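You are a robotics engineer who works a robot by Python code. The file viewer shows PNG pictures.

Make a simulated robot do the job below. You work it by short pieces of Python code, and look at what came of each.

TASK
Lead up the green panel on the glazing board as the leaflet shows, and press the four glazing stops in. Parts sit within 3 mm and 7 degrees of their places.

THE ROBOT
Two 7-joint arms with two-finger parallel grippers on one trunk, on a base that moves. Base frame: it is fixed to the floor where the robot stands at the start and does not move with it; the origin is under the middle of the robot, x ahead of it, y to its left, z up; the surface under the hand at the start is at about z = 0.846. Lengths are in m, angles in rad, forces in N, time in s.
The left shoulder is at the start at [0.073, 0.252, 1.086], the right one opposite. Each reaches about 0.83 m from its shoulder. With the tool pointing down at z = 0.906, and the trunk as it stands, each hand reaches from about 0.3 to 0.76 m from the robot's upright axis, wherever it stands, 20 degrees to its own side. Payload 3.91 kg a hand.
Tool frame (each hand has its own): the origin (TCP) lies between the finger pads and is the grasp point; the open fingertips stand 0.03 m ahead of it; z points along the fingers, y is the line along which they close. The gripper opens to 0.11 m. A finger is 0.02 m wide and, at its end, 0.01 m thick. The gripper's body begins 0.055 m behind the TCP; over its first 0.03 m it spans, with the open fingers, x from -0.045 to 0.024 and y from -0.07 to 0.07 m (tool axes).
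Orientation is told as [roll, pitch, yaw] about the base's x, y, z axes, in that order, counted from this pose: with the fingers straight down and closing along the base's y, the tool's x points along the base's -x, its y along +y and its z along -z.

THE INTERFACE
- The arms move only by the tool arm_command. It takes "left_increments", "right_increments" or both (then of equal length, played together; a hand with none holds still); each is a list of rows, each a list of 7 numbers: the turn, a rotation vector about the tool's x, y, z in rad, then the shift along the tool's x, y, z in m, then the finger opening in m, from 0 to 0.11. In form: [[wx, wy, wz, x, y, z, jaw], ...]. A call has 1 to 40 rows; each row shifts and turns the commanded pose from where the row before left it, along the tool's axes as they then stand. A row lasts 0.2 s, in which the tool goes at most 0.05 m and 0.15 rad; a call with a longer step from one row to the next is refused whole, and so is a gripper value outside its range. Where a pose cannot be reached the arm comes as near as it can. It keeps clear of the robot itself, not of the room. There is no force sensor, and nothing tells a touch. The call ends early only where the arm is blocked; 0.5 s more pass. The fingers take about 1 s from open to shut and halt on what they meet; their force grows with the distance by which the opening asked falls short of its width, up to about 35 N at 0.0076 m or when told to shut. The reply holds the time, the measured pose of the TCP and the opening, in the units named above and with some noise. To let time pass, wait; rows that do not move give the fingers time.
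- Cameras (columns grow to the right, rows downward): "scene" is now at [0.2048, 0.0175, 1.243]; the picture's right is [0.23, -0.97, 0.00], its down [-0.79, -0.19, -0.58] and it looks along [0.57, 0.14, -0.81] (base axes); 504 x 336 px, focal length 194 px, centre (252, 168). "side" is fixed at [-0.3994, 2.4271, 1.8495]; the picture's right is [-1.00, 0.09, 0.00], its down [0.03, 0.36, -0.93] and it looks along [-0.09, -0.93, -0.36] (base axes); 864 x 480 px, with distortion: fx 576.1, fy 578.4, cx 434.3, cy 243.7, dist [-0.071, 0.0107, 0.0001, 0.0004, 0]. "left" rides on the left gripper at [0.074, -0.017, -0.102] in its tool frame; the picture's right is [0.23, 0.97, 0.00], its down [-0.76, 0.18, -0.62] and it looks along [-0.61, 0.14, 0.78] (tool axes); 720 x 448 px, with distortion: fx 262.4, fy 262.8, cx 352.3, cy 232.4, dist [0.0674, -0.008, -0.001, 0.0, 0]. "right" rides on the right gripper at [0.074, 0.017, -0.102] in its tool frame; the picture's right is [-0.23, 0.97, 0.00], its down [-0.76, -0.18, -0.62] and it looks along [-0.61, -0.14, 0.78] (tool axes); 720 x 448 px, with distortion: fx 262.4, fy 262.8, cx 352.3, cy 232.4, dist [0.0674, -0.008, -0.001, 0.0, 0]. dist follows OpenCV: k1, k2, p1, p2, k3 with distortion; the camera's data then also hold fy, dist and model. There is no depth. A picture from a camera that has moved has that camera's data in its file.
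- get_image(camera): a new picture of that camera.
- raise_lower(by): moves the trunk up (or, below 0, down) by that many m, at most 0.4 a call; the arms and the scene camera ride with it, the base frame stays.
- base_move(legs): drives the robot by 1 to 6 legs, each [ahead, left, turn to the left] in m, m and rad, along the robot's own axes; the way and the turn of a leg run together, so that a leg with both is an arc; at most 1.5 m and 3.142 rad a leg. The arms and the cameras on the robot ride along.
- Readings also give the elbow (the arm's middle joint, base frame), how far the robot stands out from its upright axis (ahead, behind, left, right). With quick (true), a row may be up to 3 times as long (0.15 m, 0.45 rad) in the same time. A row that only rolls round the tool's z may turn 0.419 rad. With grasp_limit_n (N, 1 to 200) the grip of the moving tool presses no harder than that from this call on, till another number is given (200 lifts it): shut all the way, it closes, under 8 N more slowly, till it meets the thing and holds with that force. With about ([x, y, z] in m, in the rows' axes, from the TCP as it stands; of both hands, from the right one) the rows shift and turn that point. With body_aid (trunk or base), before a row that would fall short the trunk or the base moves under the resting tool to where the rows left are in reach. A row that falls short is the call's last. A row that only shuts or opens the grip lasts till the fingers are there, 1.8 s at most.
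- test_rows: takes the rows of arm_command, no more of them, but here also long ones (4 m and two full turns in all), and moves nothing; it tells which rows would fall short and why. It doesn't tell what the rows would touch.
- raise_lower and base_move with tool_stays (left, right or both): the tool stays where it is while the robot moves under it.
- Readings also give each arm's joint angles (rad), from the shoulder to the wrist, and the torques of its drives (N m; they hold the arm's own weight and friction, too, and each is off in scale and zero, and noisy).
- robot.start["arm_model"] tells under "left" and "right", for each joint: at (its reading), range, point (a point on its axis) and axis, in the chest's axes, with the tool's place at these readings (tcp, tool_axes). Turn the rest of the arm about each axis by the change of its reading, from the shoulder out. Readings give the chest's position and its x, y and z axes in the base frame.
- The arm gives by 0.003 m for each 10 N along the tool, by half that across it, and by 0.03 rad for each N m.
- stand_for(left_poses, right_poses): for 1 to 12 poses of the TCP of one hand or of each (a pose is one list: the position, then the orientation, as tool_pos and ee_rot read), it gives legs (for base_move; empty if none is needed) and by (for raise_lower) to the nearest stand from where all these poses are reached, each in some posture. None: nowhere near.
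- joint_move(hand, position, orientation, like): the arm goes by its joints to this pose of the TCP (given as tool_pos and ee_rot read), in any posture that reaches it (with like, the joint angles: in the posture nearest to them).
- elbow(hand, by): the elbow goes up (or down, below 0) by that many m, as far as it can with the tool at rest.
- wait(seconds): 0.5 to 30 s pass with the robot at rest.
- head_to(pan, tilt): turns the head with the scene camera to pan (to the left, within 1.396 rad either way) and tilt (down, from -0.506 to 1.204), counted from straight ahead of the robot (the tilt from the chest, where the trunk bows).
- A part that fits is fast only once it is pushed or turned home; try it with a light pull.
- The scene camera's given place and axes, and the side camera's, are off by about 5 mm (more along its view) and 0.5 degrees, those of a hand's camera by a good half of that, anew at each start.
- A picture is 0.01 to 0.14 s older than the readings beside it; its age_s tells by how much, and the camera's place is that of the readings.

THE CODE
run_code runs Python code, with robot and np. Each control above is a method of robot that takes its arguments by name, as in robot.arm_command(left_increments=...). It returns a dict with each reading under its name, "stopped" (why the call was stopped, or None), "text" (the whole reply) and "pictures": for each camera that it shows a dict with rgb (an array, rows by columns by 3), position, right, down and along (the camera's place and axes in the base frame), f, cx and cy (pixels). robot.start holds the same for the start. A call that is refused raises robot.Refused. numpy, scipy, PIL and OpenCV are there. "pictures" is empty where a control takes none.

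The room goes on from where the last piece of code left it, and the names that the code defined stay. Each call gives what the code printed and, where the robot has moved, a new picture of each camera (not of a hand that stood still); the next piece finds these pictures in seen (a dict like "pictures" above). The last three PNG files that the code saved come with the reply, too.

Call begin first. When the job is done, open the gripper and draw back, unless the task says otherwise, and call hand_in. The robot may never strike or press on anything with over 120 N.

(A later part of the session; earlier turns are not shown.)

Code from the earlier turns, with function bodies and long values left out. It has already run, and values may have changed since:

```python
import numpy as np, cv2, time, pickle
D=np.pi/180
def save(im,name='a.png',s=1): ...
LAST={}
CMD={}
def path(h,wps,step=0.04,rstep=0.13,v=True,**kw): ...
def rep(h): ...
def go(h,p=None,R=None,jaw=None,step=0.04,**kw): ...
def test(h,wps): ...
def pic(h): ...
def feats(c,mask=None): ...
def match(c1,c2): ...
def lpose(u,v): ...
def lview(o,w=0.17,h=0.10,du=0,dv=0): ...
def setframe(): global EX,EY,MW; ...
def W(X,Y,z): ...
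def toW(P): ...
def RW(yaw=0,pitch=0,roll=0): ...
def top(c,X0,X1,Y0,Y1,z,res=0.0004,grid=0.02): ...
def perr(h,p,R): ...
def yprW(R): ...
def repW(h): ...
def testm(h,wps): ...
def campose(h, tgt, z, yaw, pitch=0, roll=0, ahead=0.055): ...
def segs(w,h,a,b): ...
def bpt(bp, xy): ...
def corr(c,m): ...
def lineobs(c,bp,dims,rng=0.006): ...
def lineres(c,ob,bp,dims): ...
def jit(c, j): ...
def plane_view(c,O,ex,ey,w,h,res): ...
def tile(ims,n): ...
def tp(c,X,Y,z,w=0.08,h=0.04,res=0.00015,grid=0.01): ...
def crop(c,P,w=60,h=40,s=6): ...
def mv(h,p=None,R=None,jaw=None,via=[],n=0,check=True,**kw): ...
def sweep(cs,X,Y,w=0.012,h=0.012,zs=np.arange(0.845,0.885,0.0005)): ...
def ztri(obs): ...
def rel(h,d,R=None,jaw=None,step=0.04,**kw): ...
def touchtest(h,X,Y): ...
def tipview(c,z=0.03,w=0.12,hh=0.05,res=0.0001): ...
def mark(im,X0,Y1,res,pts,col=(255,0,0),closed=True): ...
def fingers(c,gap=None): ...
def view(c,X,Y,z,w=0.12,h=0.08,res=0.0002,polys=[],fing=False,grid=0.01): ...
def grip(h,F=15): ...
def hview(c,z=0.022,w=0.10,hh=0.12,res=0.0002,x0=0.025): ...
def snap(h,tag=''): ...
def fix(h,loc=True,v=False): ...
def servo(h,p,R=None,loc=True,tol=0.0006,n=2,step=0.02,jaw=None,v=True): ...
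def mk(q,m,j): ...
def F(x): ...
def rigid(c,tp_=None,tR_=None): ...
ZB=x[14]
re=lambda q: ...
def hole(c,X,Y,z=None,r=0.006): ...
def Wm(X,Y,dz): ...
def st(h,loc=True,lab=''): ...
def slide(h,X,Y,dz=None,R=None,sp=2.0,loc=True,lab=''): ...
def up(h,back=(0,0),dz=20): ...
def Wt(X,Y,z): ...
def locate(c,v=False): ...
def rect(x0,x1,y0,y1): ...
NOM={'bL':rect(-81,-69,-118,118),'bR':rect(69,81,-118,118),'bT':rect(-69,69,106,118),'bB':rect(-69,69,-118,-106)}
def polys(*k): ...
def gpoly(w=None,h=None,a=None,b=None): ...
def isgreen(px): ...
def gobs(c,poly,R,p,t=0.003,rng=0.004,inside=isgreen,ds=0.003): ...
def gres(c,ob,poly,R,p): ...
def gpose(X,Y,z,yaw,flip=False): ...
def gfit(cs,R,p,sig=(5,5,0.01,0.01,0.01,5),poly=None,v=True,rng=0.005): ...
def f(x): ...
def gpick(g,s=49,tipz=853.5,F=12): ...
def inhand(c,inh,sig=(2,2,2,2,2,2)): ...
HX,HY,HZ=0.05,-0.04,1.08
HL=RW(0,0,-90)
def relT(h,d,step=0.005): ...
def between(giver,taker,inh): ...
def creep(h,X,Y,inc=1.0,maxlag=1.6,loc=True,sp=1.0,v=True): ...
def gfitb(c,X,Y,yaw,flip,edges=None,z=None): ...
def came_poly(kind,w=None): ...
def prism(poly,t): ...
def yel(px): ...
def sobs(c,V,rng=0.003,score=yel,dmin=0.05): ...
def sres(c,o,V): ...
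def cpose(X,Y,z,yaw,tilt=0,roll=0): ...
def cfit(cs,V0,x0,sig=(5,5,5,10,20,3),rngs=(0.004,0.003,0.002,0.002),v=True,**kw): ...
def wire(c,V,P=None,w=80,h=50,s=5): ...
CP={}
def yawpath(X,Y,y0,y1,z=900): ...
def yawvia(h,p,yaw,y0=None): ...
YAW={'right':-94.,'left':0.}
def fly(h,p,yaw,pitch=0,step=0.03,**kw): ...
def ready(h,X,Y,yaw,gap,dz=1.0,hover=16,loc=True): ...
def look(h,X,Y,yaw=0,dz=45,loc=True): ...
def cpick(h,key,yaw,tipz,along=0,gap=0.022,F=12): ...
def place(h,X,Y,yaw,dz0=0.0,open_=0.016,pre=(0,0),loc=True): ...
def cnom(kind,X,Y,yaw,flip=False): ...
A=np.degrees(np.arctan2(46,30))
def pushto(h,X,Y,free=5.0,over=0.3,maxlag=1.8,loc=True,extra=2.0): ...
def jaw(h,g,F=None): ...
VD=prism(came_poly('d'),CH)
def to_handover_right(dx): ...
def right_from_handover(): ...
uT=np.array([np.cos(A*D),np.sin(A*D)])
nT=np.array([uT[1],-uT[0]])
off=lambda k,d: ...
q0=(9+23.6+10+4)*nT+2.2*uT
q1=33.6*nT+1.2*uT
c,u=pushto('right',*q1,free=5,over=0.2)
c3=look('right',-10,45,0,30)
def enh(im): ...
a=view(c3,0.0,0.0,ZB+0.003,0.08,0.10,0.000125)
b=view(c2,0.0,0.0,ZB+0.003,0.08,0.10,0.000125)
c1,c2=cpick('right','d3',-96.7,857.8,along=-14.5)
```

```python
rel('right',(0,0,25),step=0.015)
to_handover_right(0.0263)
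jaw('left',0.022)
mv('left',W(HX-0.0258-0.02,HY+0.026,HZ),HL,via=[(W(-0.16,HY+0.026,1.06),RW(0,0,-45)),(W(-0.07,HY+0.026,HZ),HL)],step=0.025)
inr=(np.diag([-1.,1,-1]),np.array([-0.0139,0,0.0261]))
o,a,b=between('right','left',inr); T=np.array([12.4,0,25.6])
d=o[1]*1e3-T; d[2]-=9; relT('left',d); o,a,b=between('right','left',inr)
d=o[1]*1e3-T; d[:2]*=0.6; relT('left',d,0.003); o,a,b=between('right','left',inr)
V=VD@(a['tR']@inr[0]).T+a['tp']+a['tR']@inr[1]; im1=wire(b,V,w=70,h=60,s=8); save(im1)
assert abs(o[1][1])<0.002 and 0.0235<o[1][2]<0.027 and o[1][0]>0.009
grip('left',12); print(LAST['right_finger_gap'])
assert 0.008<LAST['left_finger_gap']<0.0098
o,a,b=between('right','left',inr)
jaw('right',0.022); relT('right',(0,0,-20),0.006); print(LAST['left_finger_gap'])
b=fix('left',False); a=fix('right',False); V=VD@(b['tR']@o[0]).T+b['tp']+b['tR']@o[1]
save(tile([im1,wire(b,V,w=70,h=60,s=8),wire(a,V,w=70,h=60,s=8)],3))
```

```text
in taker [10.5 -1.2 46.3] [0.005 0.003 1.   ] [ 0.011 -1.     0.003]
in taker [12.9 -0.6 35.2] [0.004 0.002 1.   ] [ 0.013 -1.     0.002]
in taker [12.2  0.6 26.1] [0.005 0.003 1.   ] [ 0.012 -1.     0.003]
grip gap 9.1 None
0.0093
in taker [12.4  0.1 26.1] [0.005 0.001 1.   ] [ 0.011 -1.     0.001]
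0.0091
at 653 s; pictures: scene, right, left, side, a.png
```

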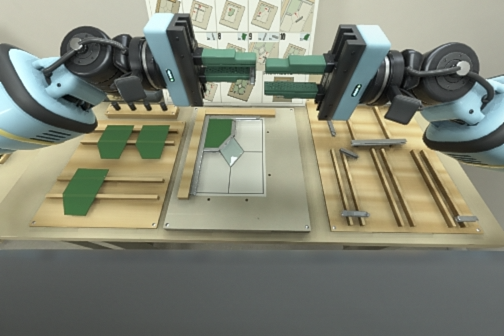

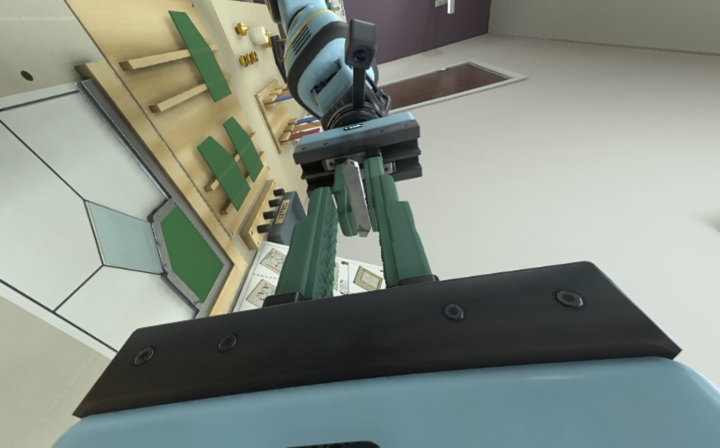

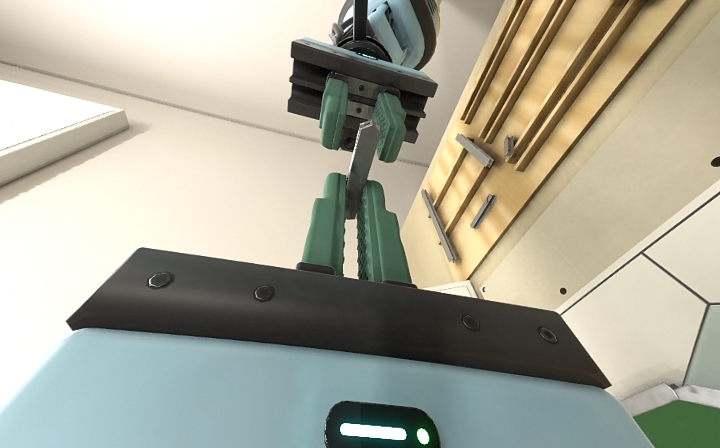

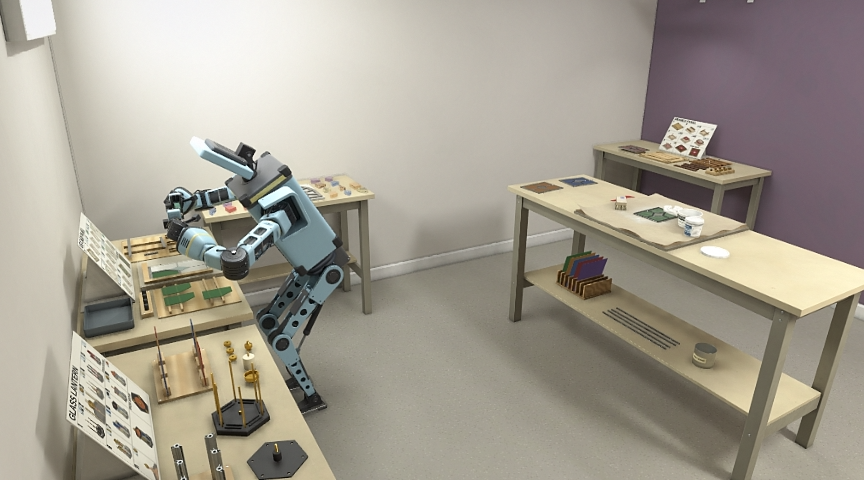

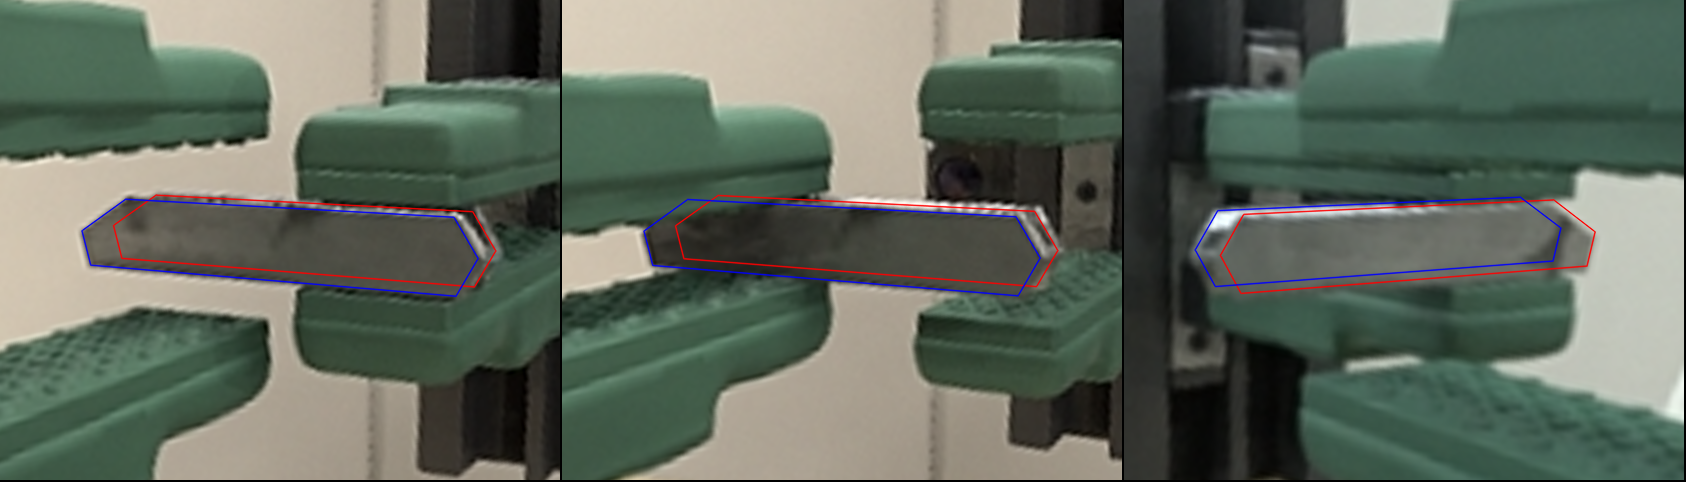

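```python
right_from_handover()
mv('left',Wm(-10,-10,70),RW(0),via=[(W(-0.01,HY+0.02,1.03),RW(0,0,-45))],step=0.025,rstep=0.1); YAW['left']=0.
cen=np.array([15,-23.]); q=cen+21*nT-12.4*uT; print(q)
fly('left',Wm(q[0],q[1],40),A+90)
c=place('left',q[0],q[1],A+90)
c2=look('left',25,-55,A+90,40)
save(tile([view(k,0.02,-0.025,ZB+0.0074,0.08,0.08,0.000125,polys('dBR')+[off('dBR',21*nT)]) for k in (c,c2)],2))
```

```text
[ 25.8161 -44.858 ]
place left tip (26.1 -44.4 0.0) lag (0.3 0.4 0.3) ypr [146.7   0.    0.1] gap 9.1
at 673 s; pictures: scene, right, left, side, a.png
```

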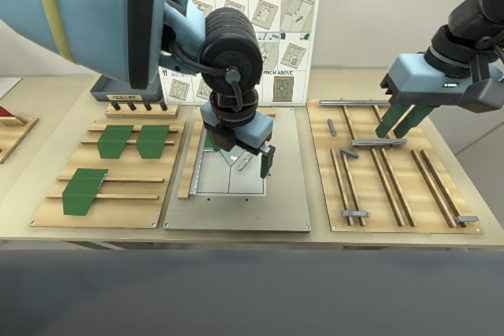

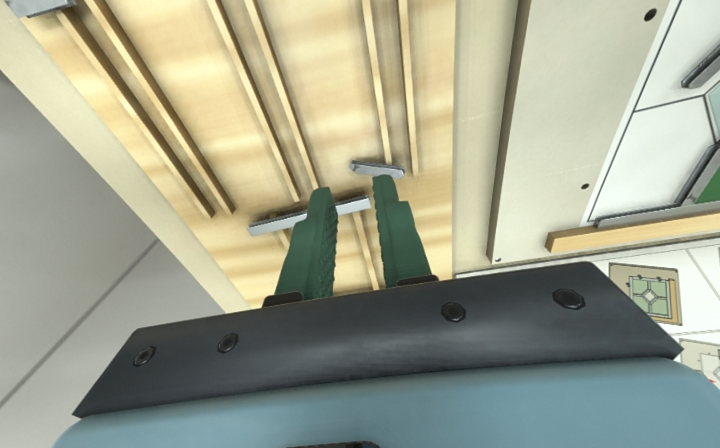

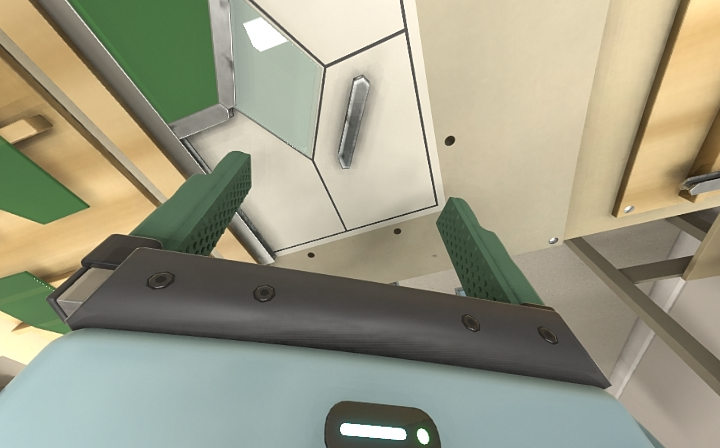

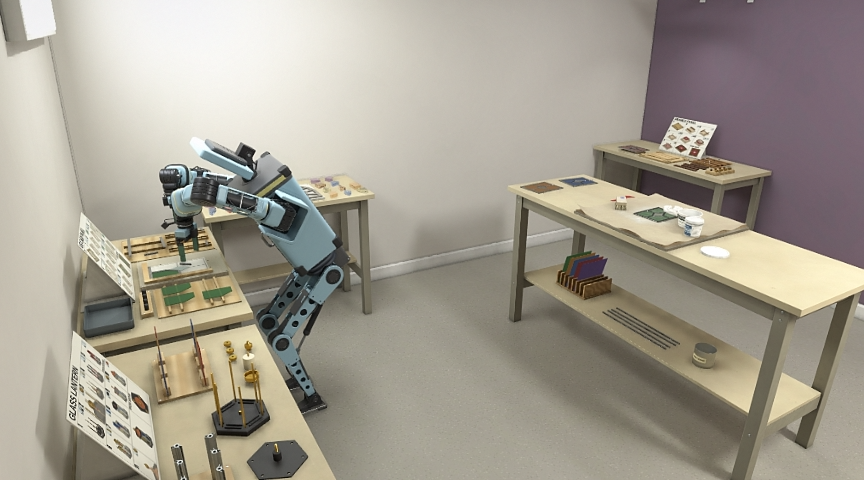

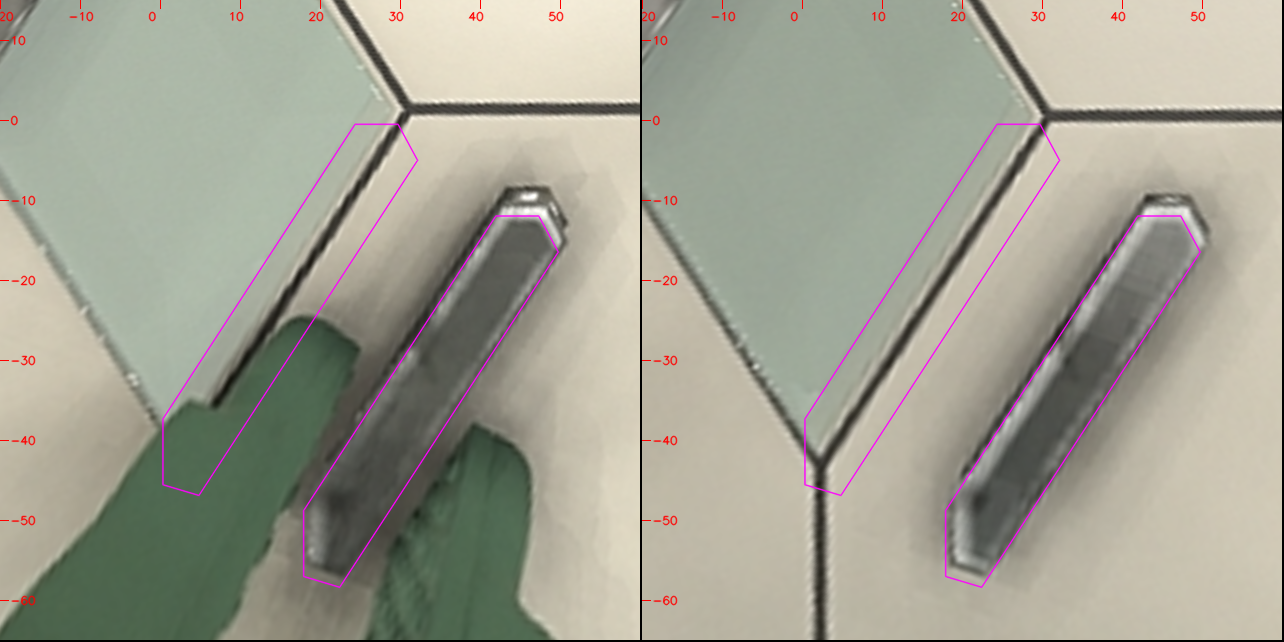

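```python
q0=cen+40.6*nT+1.9*uT; q1=cen+14.6*nT
ready('left',*q0,A,0.018,dz=1.0)
c,u=pushto('left',*q1,free=6,over=0.3)
up('left',-4*u,22)
c2=look('left',0,35,0,45)
save(view(c2,0.0,0.0,ZB+0.0074,0.10,0.11,0.000125,polys('dBR','dTL','hL','vT')))
```

```text
ready left tip (49.7 -44.0 1.1) lag (-0.4 -0.4 0.1) ypr [56.8  0.1 -0.1] gap 19.4
push (31.7,-34.3,1.6) lag0 -0.5 4.4/-0.2 4.3/0.8 2.9/0.4 1.9/0.4 1.3/0.8 0.7/1.1 -1.8/-0.4 end (25.4,-30.6,0.9)
at 697 s; pictures: scene, left, side, a.png
```

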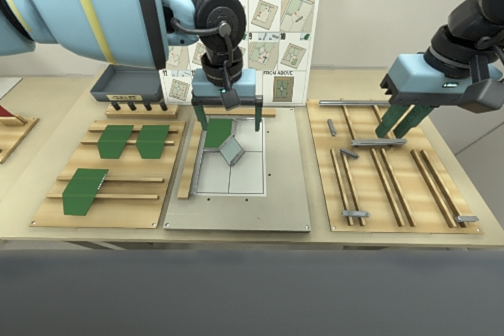

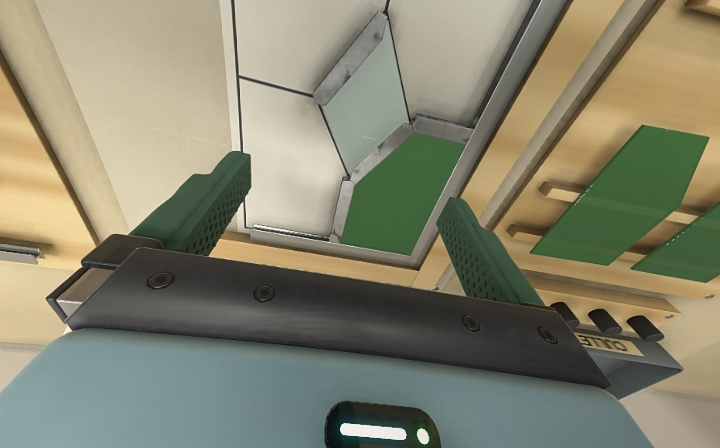

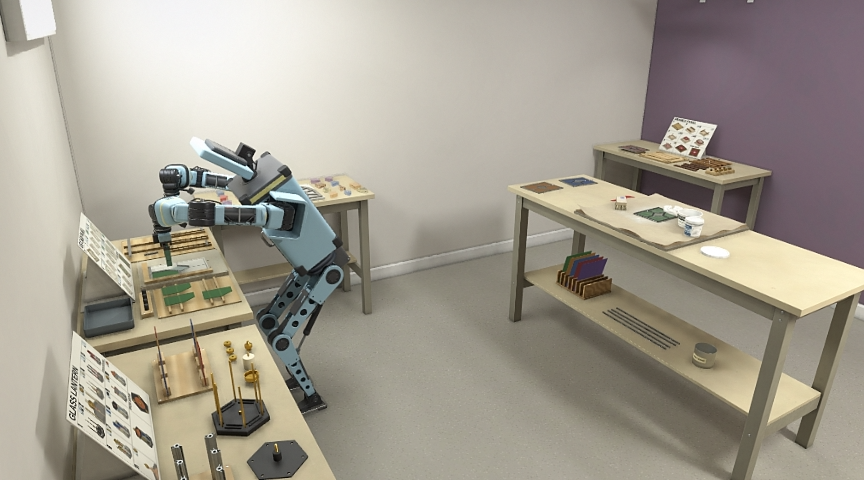

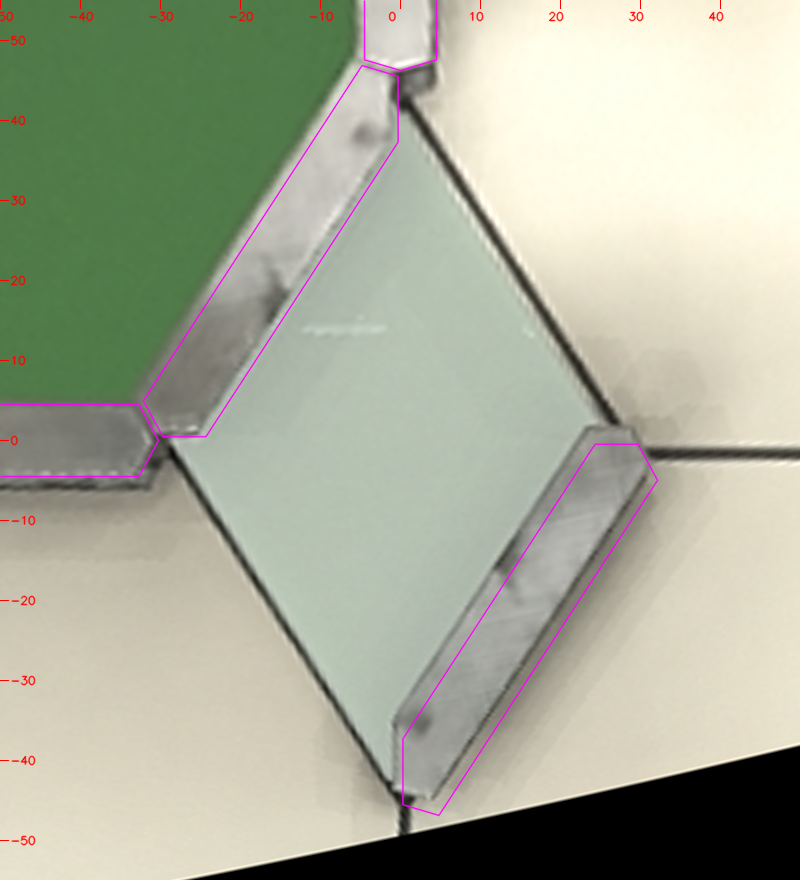

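```python
fly('left',W(-0.28,-0.04,1.0),0)
def settle(h,X,Y,dz,tol=0.35,n=5,loc=True,v=True):
    """bring the true tip to (X,Y,dz) by damped corrections"""
    p=Wm(X,Y,dz)
    for i in range(n):
        c=fix(h,loc); e=c['tp']-p
        if np.abs(e@MW).max()<tol*1e-3: break
        go(h,CMD[h][0]-0.7*e,step=0.002,v=False)
    else: c=fix(h,loc)
    if v: print('settle',np.round((c['tp']-p)@MW*1e3,2),i)
    return c
q=cen-0.4*nT+1.4*uT
fly('right',Wm(100,-30,40),-33.1)
ready('right',*(q+1.5*uT),A-90,0.019,dz=6.2)
c=settle('right',*q,5.9)
save(view(c,0.015,-0.023,ZB+0.0074,0.08,0.08,0.000125,polys('dBR'),fing=True))
```

```text
ready right tip (16.6 -19.8 5.8) lag (0.3 0.5 -0.4) ypr [-33.   -0.    0.2] gap 18.9
settle [ 0.13 -0.11  0.01] 4
at 707 s; pictures: scene, right, left, side, a.png
```

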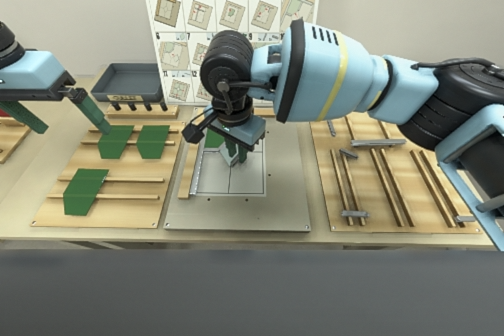

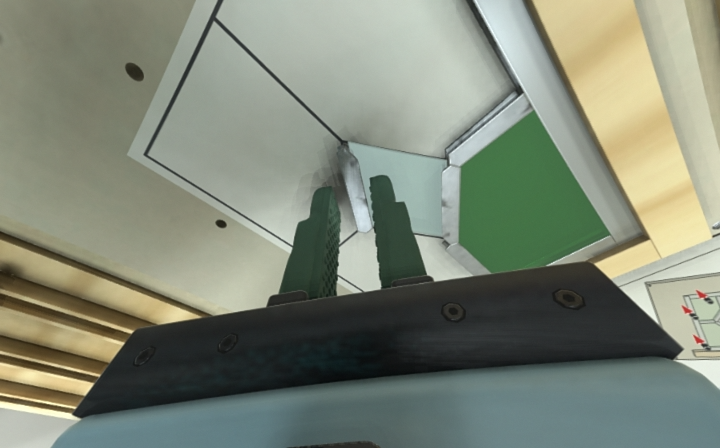

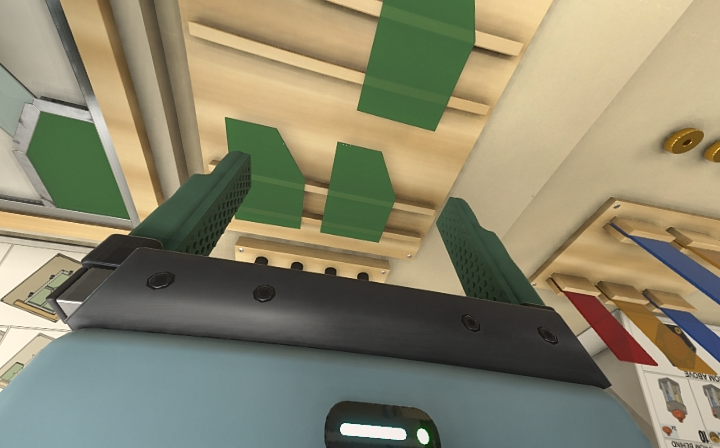

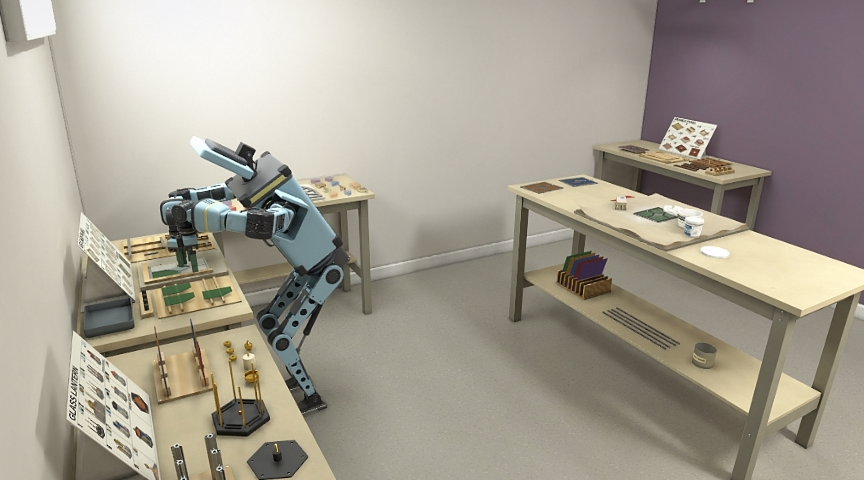

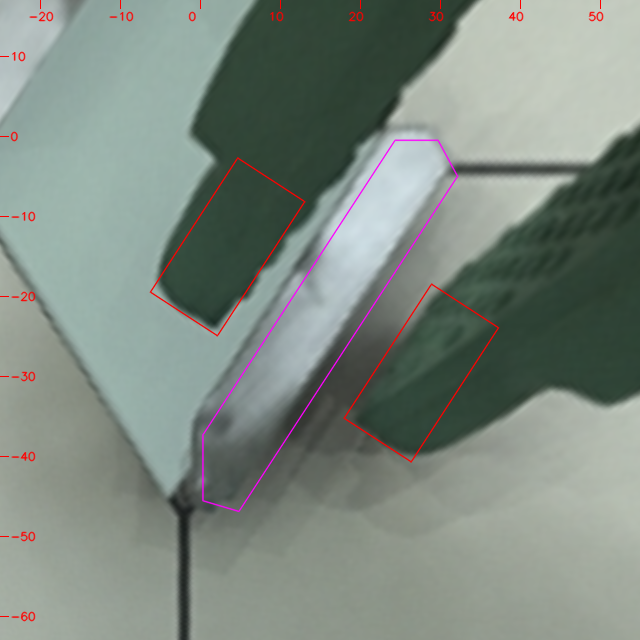

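```python
grip('right',5); c=st('right')
c2=settle('right',*(q-1.0*uT),5.9,tol=0.3)
jaw('right',0.018); up('right',dz=20)
c3=look('right',15,35,0,40)
save(tile([view(k,0.01,-0.015,ZB+0.0072,0.07,0.08,0.000125,polys('dBR')) for k in (c,c2,c3)],3))
```

```text
grip gap 8.5 None
 right tip (15.6 -21.7 6.0) lag (1.0 0.5 -0.4) ypr [-33.1   0.    0.2] gap 8.5
settle [-0.26 -0.26  0.15] 1
at 714 s; pictures: scene, right, side, a.png
```

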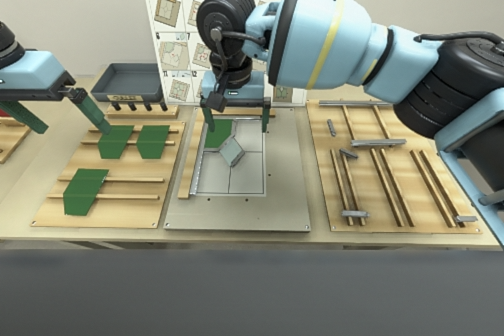

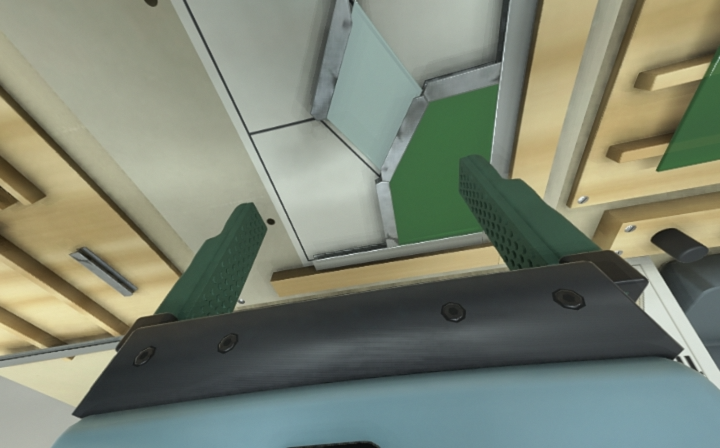

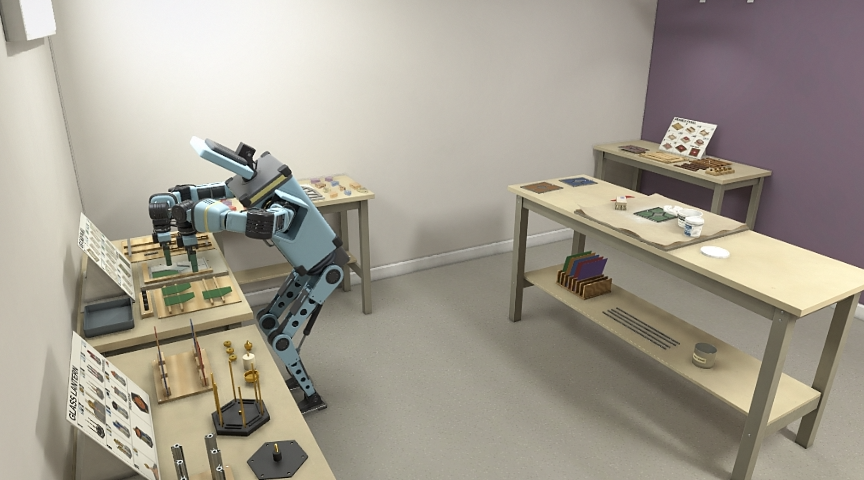

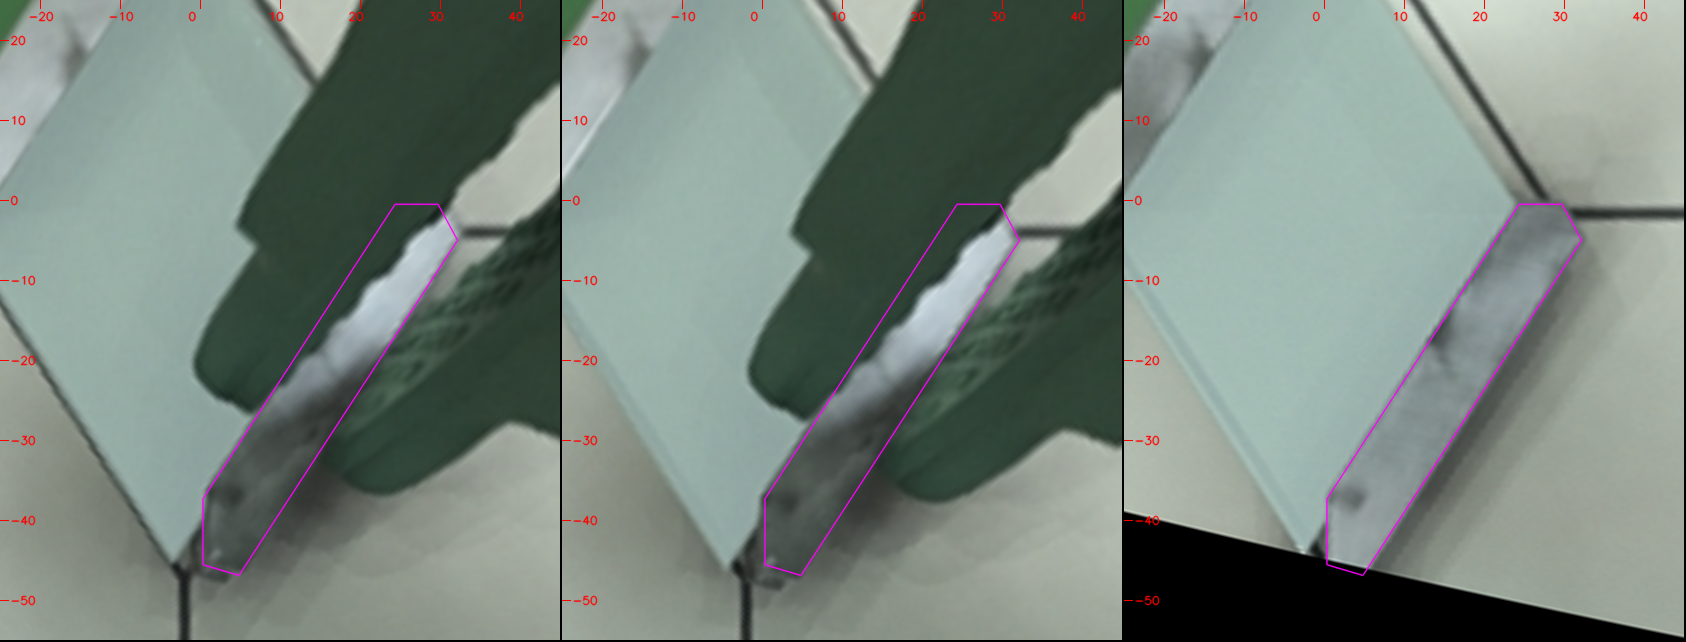

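```python
x=CP['d4'].copy(); x[5]=-4.1; Rc,pc=cpose(*x); Rt=Rc@np.diag([-1.,1,-1]); print(yprW(Rt))
def tcp_for(Rc,pc,along,depth): return pc+Rc@np.array([along,0,depth])*1e-3
fly('right',Wt(280,0,900),-101.8); jaw('right',0.022)
mv('right',tcp_for(Rc,pc,4,25.5+16),Rt,step=0.015)
c=servo('right',tcp_for(Rc,pc,4,25.5+14),Rt,loc=False,n=1)
x2=cfit([c],VD,x,sig=(1.5,1.5,0.01,0.5,0.01,0.01),rngs=(0.003,0.002)); Rc,pc=cpose(*x2)
CMD['right']=(c['tp'],CMD['right'][1]); go('right',tcp_for(Rc,pc,4,25.5),step=0.005,v=False); c0=fix('right',False,True)
grip('right',12); c1=fix('right',False,True)
rel('right',(0,0,25),step=0.006); mv('right',Wt(270,0,905),RW(-101.8),step=0.015); c2=fix('right',False)
save(tile([hview(k,0.0219,0.05,0.09,0.000125,0.005) for k in (c0,c1,c2)],3))
```

```text
[-101.8482   20.3432   -4.1   ]
right servo [301.3  -0.3 893.6] [-102.    20.4   -4.2] err [0.  0.9 0.1] it 1 gap 21.1
[284.7  -1.1 857.9 -12.   20.3  -4.1] [62] rms 0.14 mean 0.21
right true [297.4  -2.6 880.5] [-102.    20.3   -4.2] err [ 0.1 -0.6  0.1] gap 21.6
grip gap 9.0 None
right true [297.5  -2.6 880.5] [-102.    20.3   -4.1] err [ 0.2 -0.7  0.1] gap 9.0
at 732 s; pictures: scene, right, side, a.png
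```

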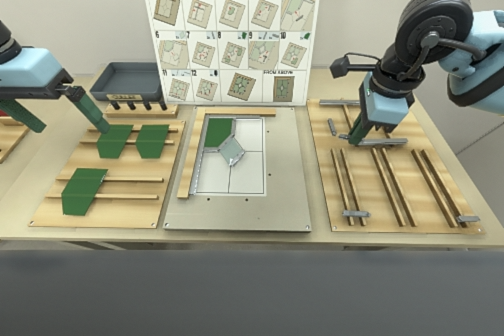

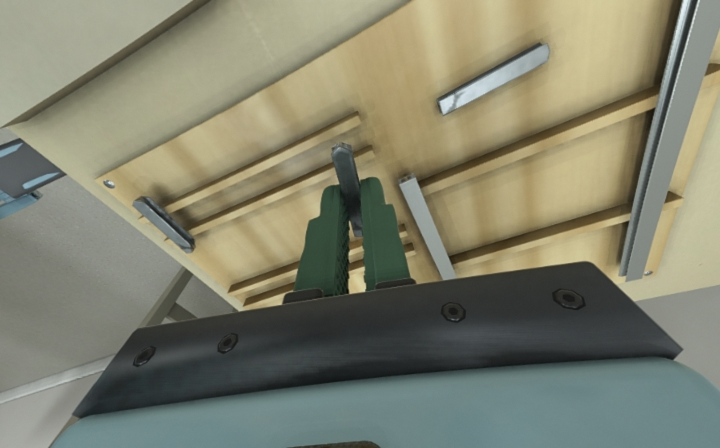

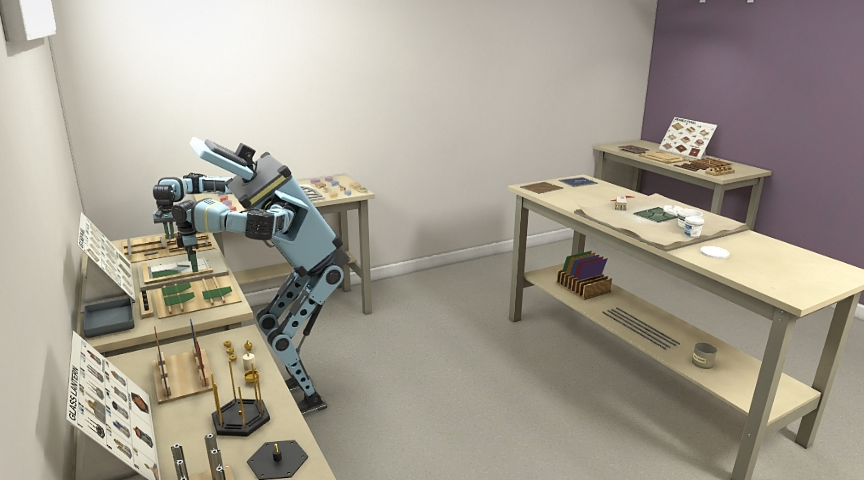

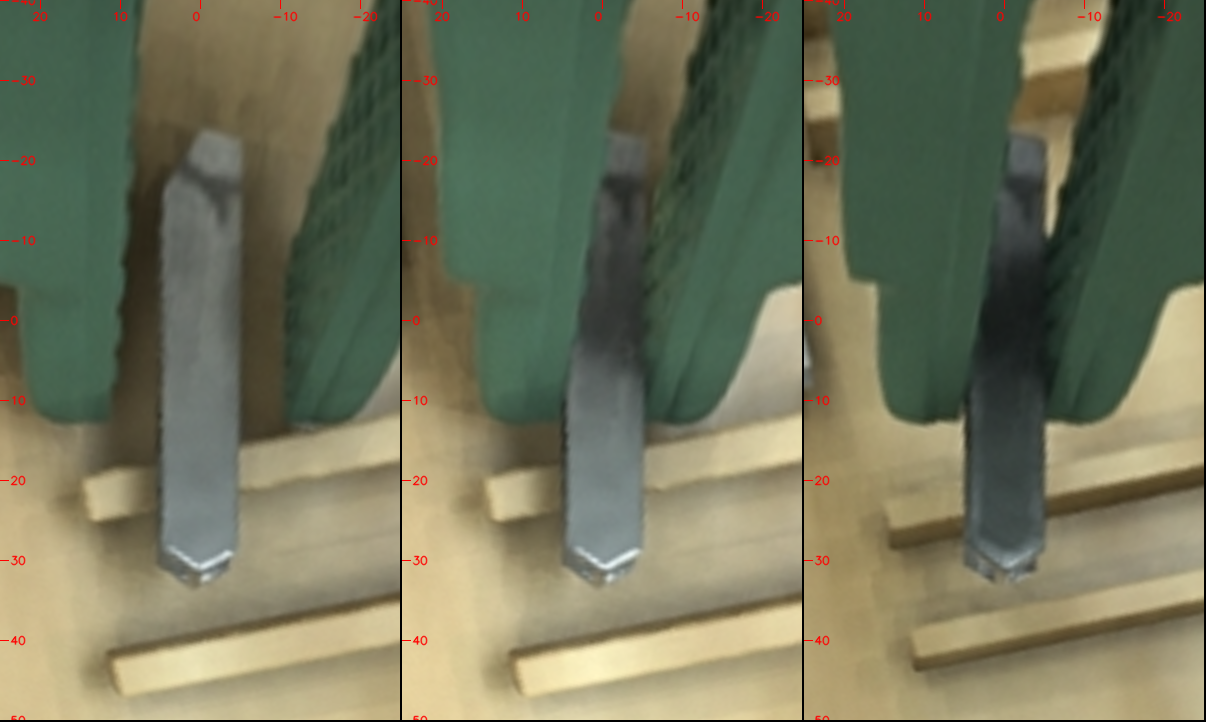

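```python
uB=np.array([np.cos(A*D),-np.sin(A*D)]); oB=np.array([-np.sin(A*D),-np.cos(A*D)]); cen=np.array([-15,-23.])
rel('right',(0,0,5)); fly('right',Wm(100,-30,45),-146.9)
q=cen+21*oB+(3+3.7)*uB
c=place('right',*q,-146.9,open_=0.019)
q=cen+21*oB+(3-3)*uB
ready('right',*q,-146.9,0.019,dz=5.9); c1=settle('right',*q,5.8,tol=0.4)
grip('right',5); c2=st('right')
d=21*oB+3*uB
save(tile([view(k,-0.025,-0.028,ZB+0.0072,0.07,0.08,0.000125,polys('dBL')+[off('dBL',d)]) for k in (c1,c2)],2))
```

```text
place right tip (-28.5 -41.2 -0.1) lag (0.5 -1.2 0.2) ypr [-146.8    0.2   -0. ] gap 9.0
ready right tip (-33.4 -34.4 5.5) lag (-0.8 0.0 -0.4) ypr [-146.8   -0.1   -0.4] gap 18.5
settle [0.32 0.08 0.4 ] 1
grip gap 0.0 None
 right tip (-32.5 -34.6 6.9) lag (-0.4 -0.1 0.8) ypr [-146.9    0.1   -0.1] gap 0.0
at 747 s; pictures: scene, right, side, a.png
```

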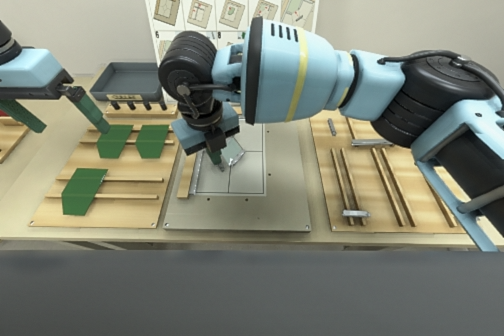

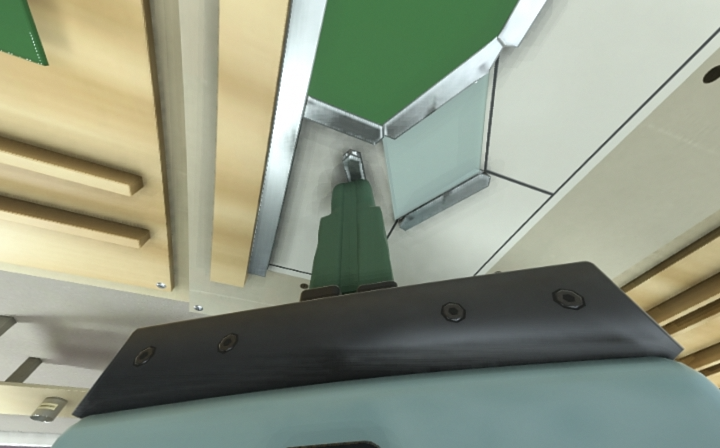

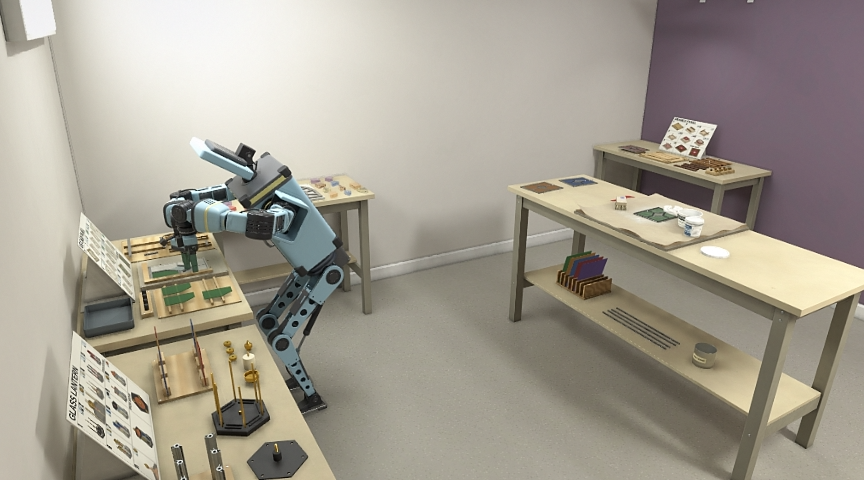

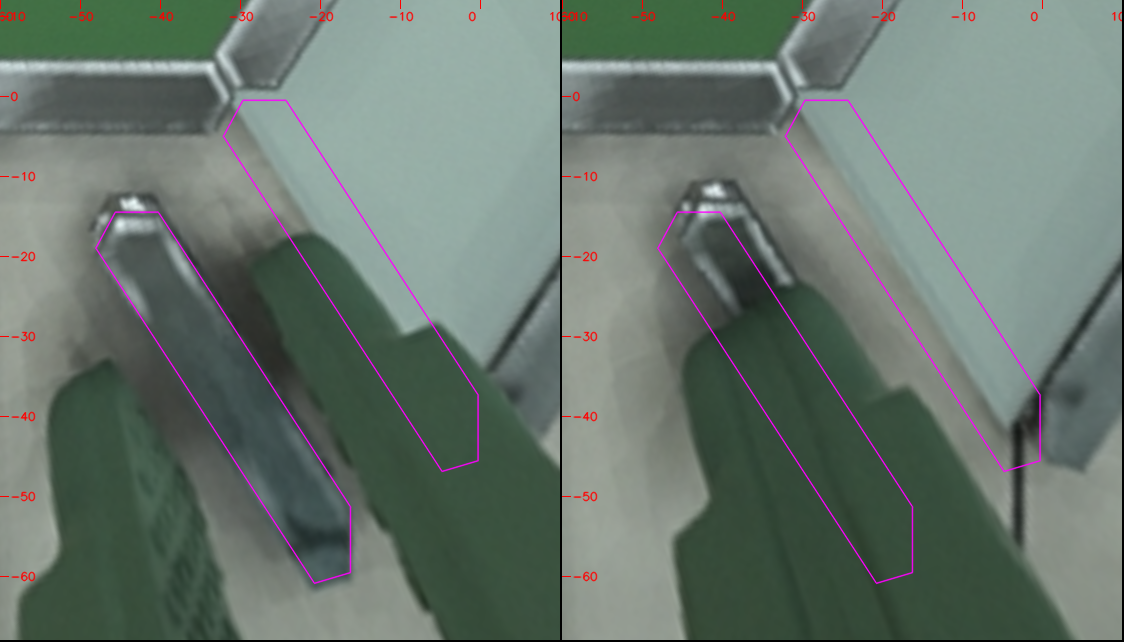

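```python
rel('right',(0,0,8),step=0.003); jaw('right',0.019); c0=fix('right')
q=cen+19.5*oB+0*uB
go('right',Wm(*q,7.5),step=0.003,v=False); c1=settle('right',*q,4.9,tol=0.3)
save(tile([view(k,-0.025,-0.028,ZB+0.007,0.07,0.08,0.000125,polys('dBL')+[off('dBL',19.5*oB+3*uB)]) for k in (c0,c1)],2))
```

```text
settle [-0.03  0.1   0.17] 2
at 750 s; pictures: scene, right, side, a.png
```

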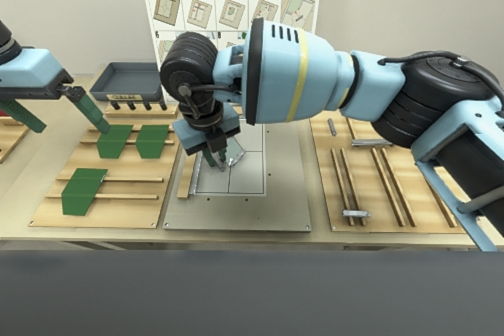

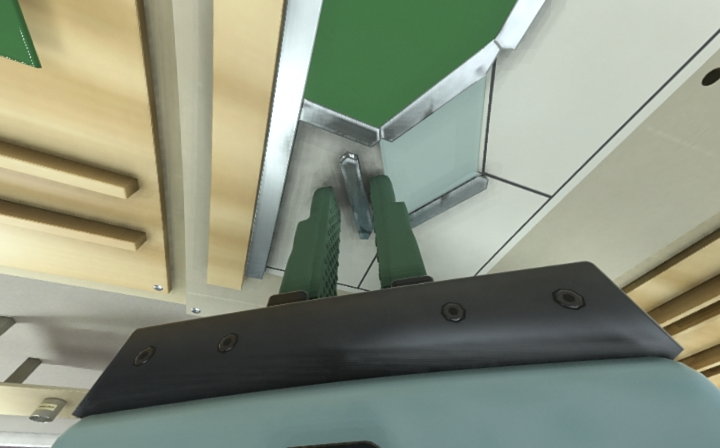

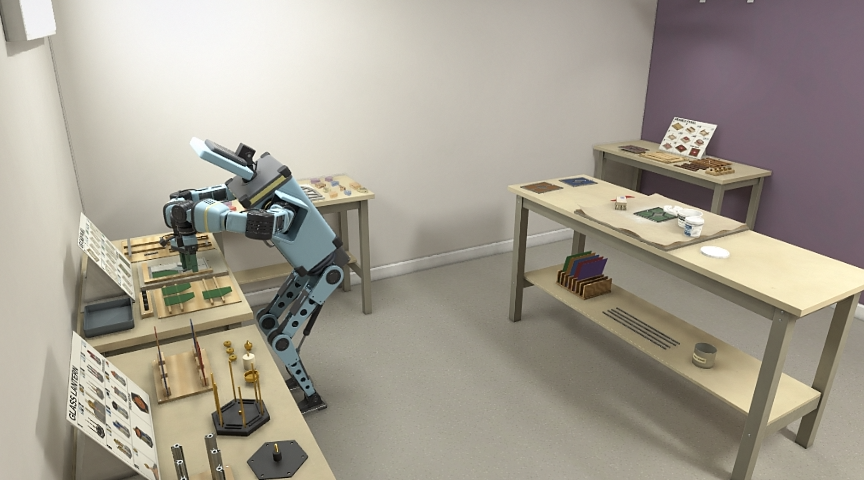

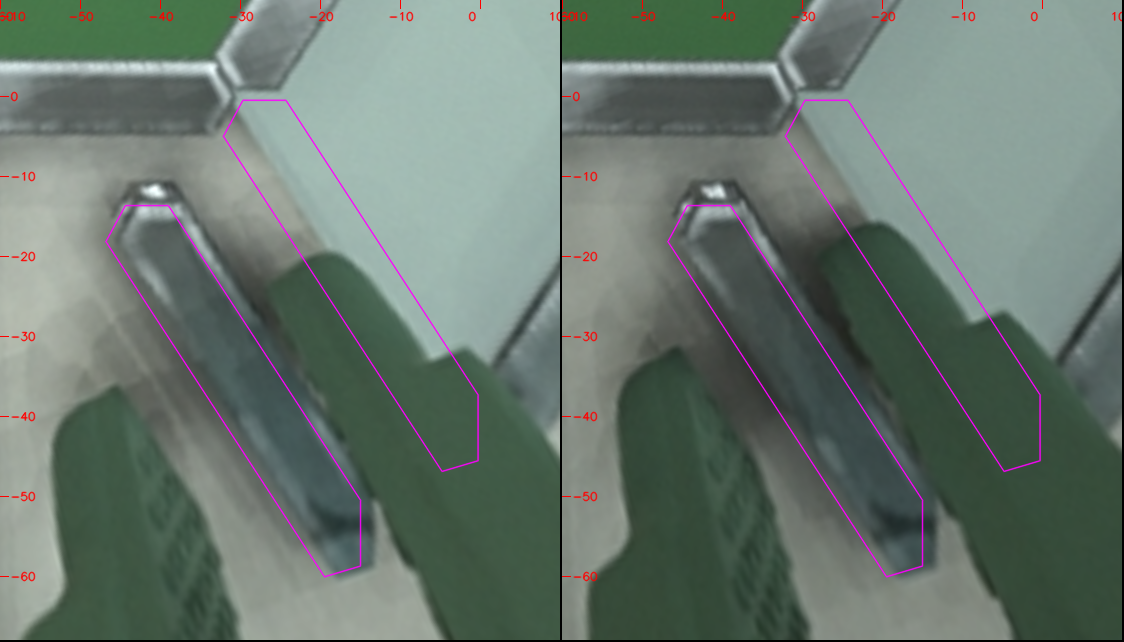

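```python
grip('right',5); c0=st('right')
assert 0.008<LAST['right_finger_gap']<0.0098
def nudge(h,d,sp=1.0):
    go(h,CMD[h][0]+MW@np.r_[d,0]*1e-3,step=sp*1e-3,v=False)
nudge('right',-6*oB); c1=st('right'); nudge('right',-6.5*oB); c2=st('right')
print(toW(c2['tp'])[:2]*1e3-cen-7*oB)
save(tile([view(k,-0.02,-0.023,ZB+0.007,0.06,0.07,0.0001,polys('dBL')+[off('dBL',s*oB+3*uB)]) for k,s in ((c0,19.5),(c2,7))],2))
```

```text
grip gap 9.3 None
 right tip (-31.3 -34.0 4.8) lag (-0.1 0.5 -0.1) ypr [-146.9    0.1   -0.1] gap 9.3
 right tip (-25.7 -30.9 4.8) lag (0.5 0.4 -0.1) ypr [-146.9    0.1   -0.1] gap 9.3
 right tip (-21.5 -27.8 4.8) lag (-0.8 -0.1 -0.1) ypr [-146.9    0.1   -0. ] gap 9.3
[-0.663  -0.9617]
at 754 s; pictures: scene, right, side, a.png
```

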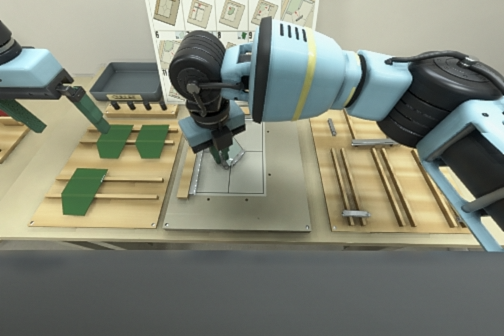

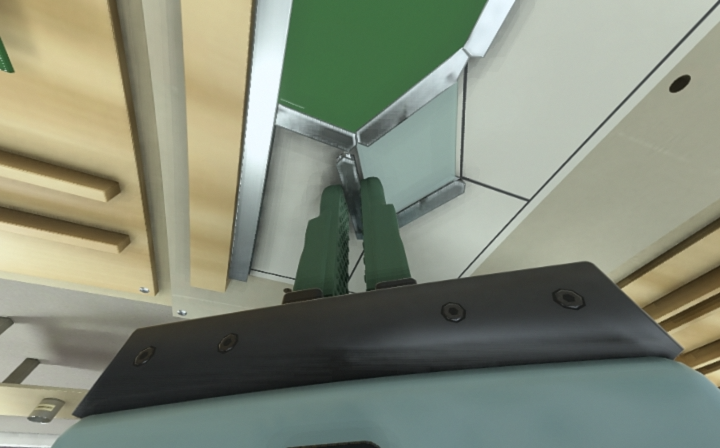

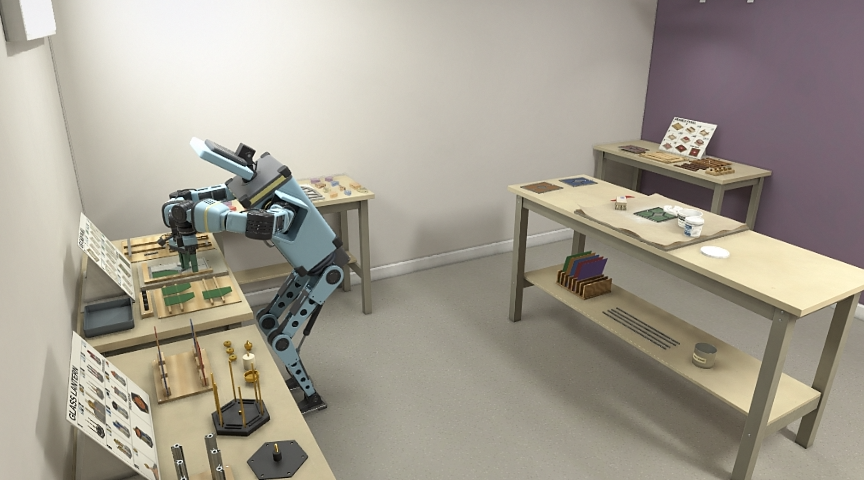

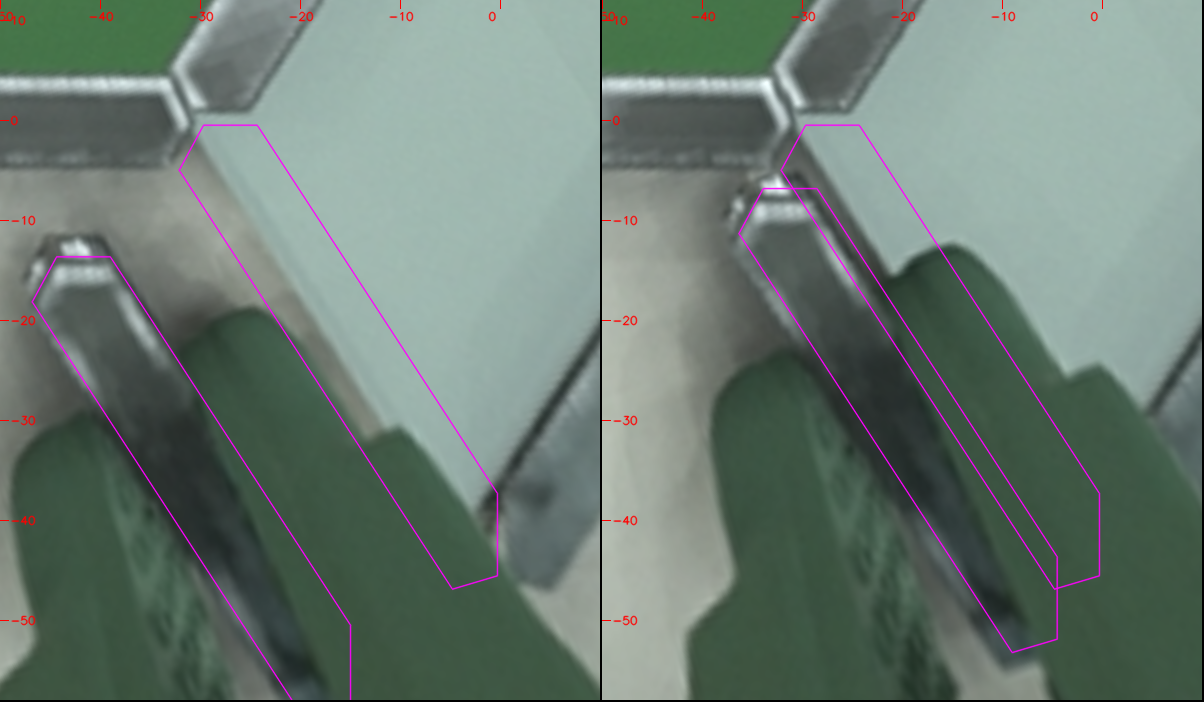

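```python
c0=settle('right',-19.0,-25.3,4.9,tol=0.4)
c1=creep('right',*(toW(CMD['right'][0])[:2]*1e3+np.array([2.1,4.8])),inc=0.9,maxlag=2.2)
print(toW(c1['tp'])*1e3)
save(tile([view(k,-0.02,-0.023,ZB+0.007,0.06,0.07,0.0001,polys('dBL')) for k in (c0,c1)],2))
```

```text
settle [-0.49 -0.34 -0.21] 4
creep (-18.5,-24.8,4.7) -0.0 | (-18.3,-23.7,4.7) -0.3 | (-17.6,-23.5,4.7) 0.1 | (-17.4,-22.0,4.8) -0.4 | (-17.4,-21.0,4.7) -0.5 | (-17.4,-20.9,4.7) 0.3
[-17.4379 -20.949  893.2047]
at 760 s; pictures: scene, right, side, a.png
```

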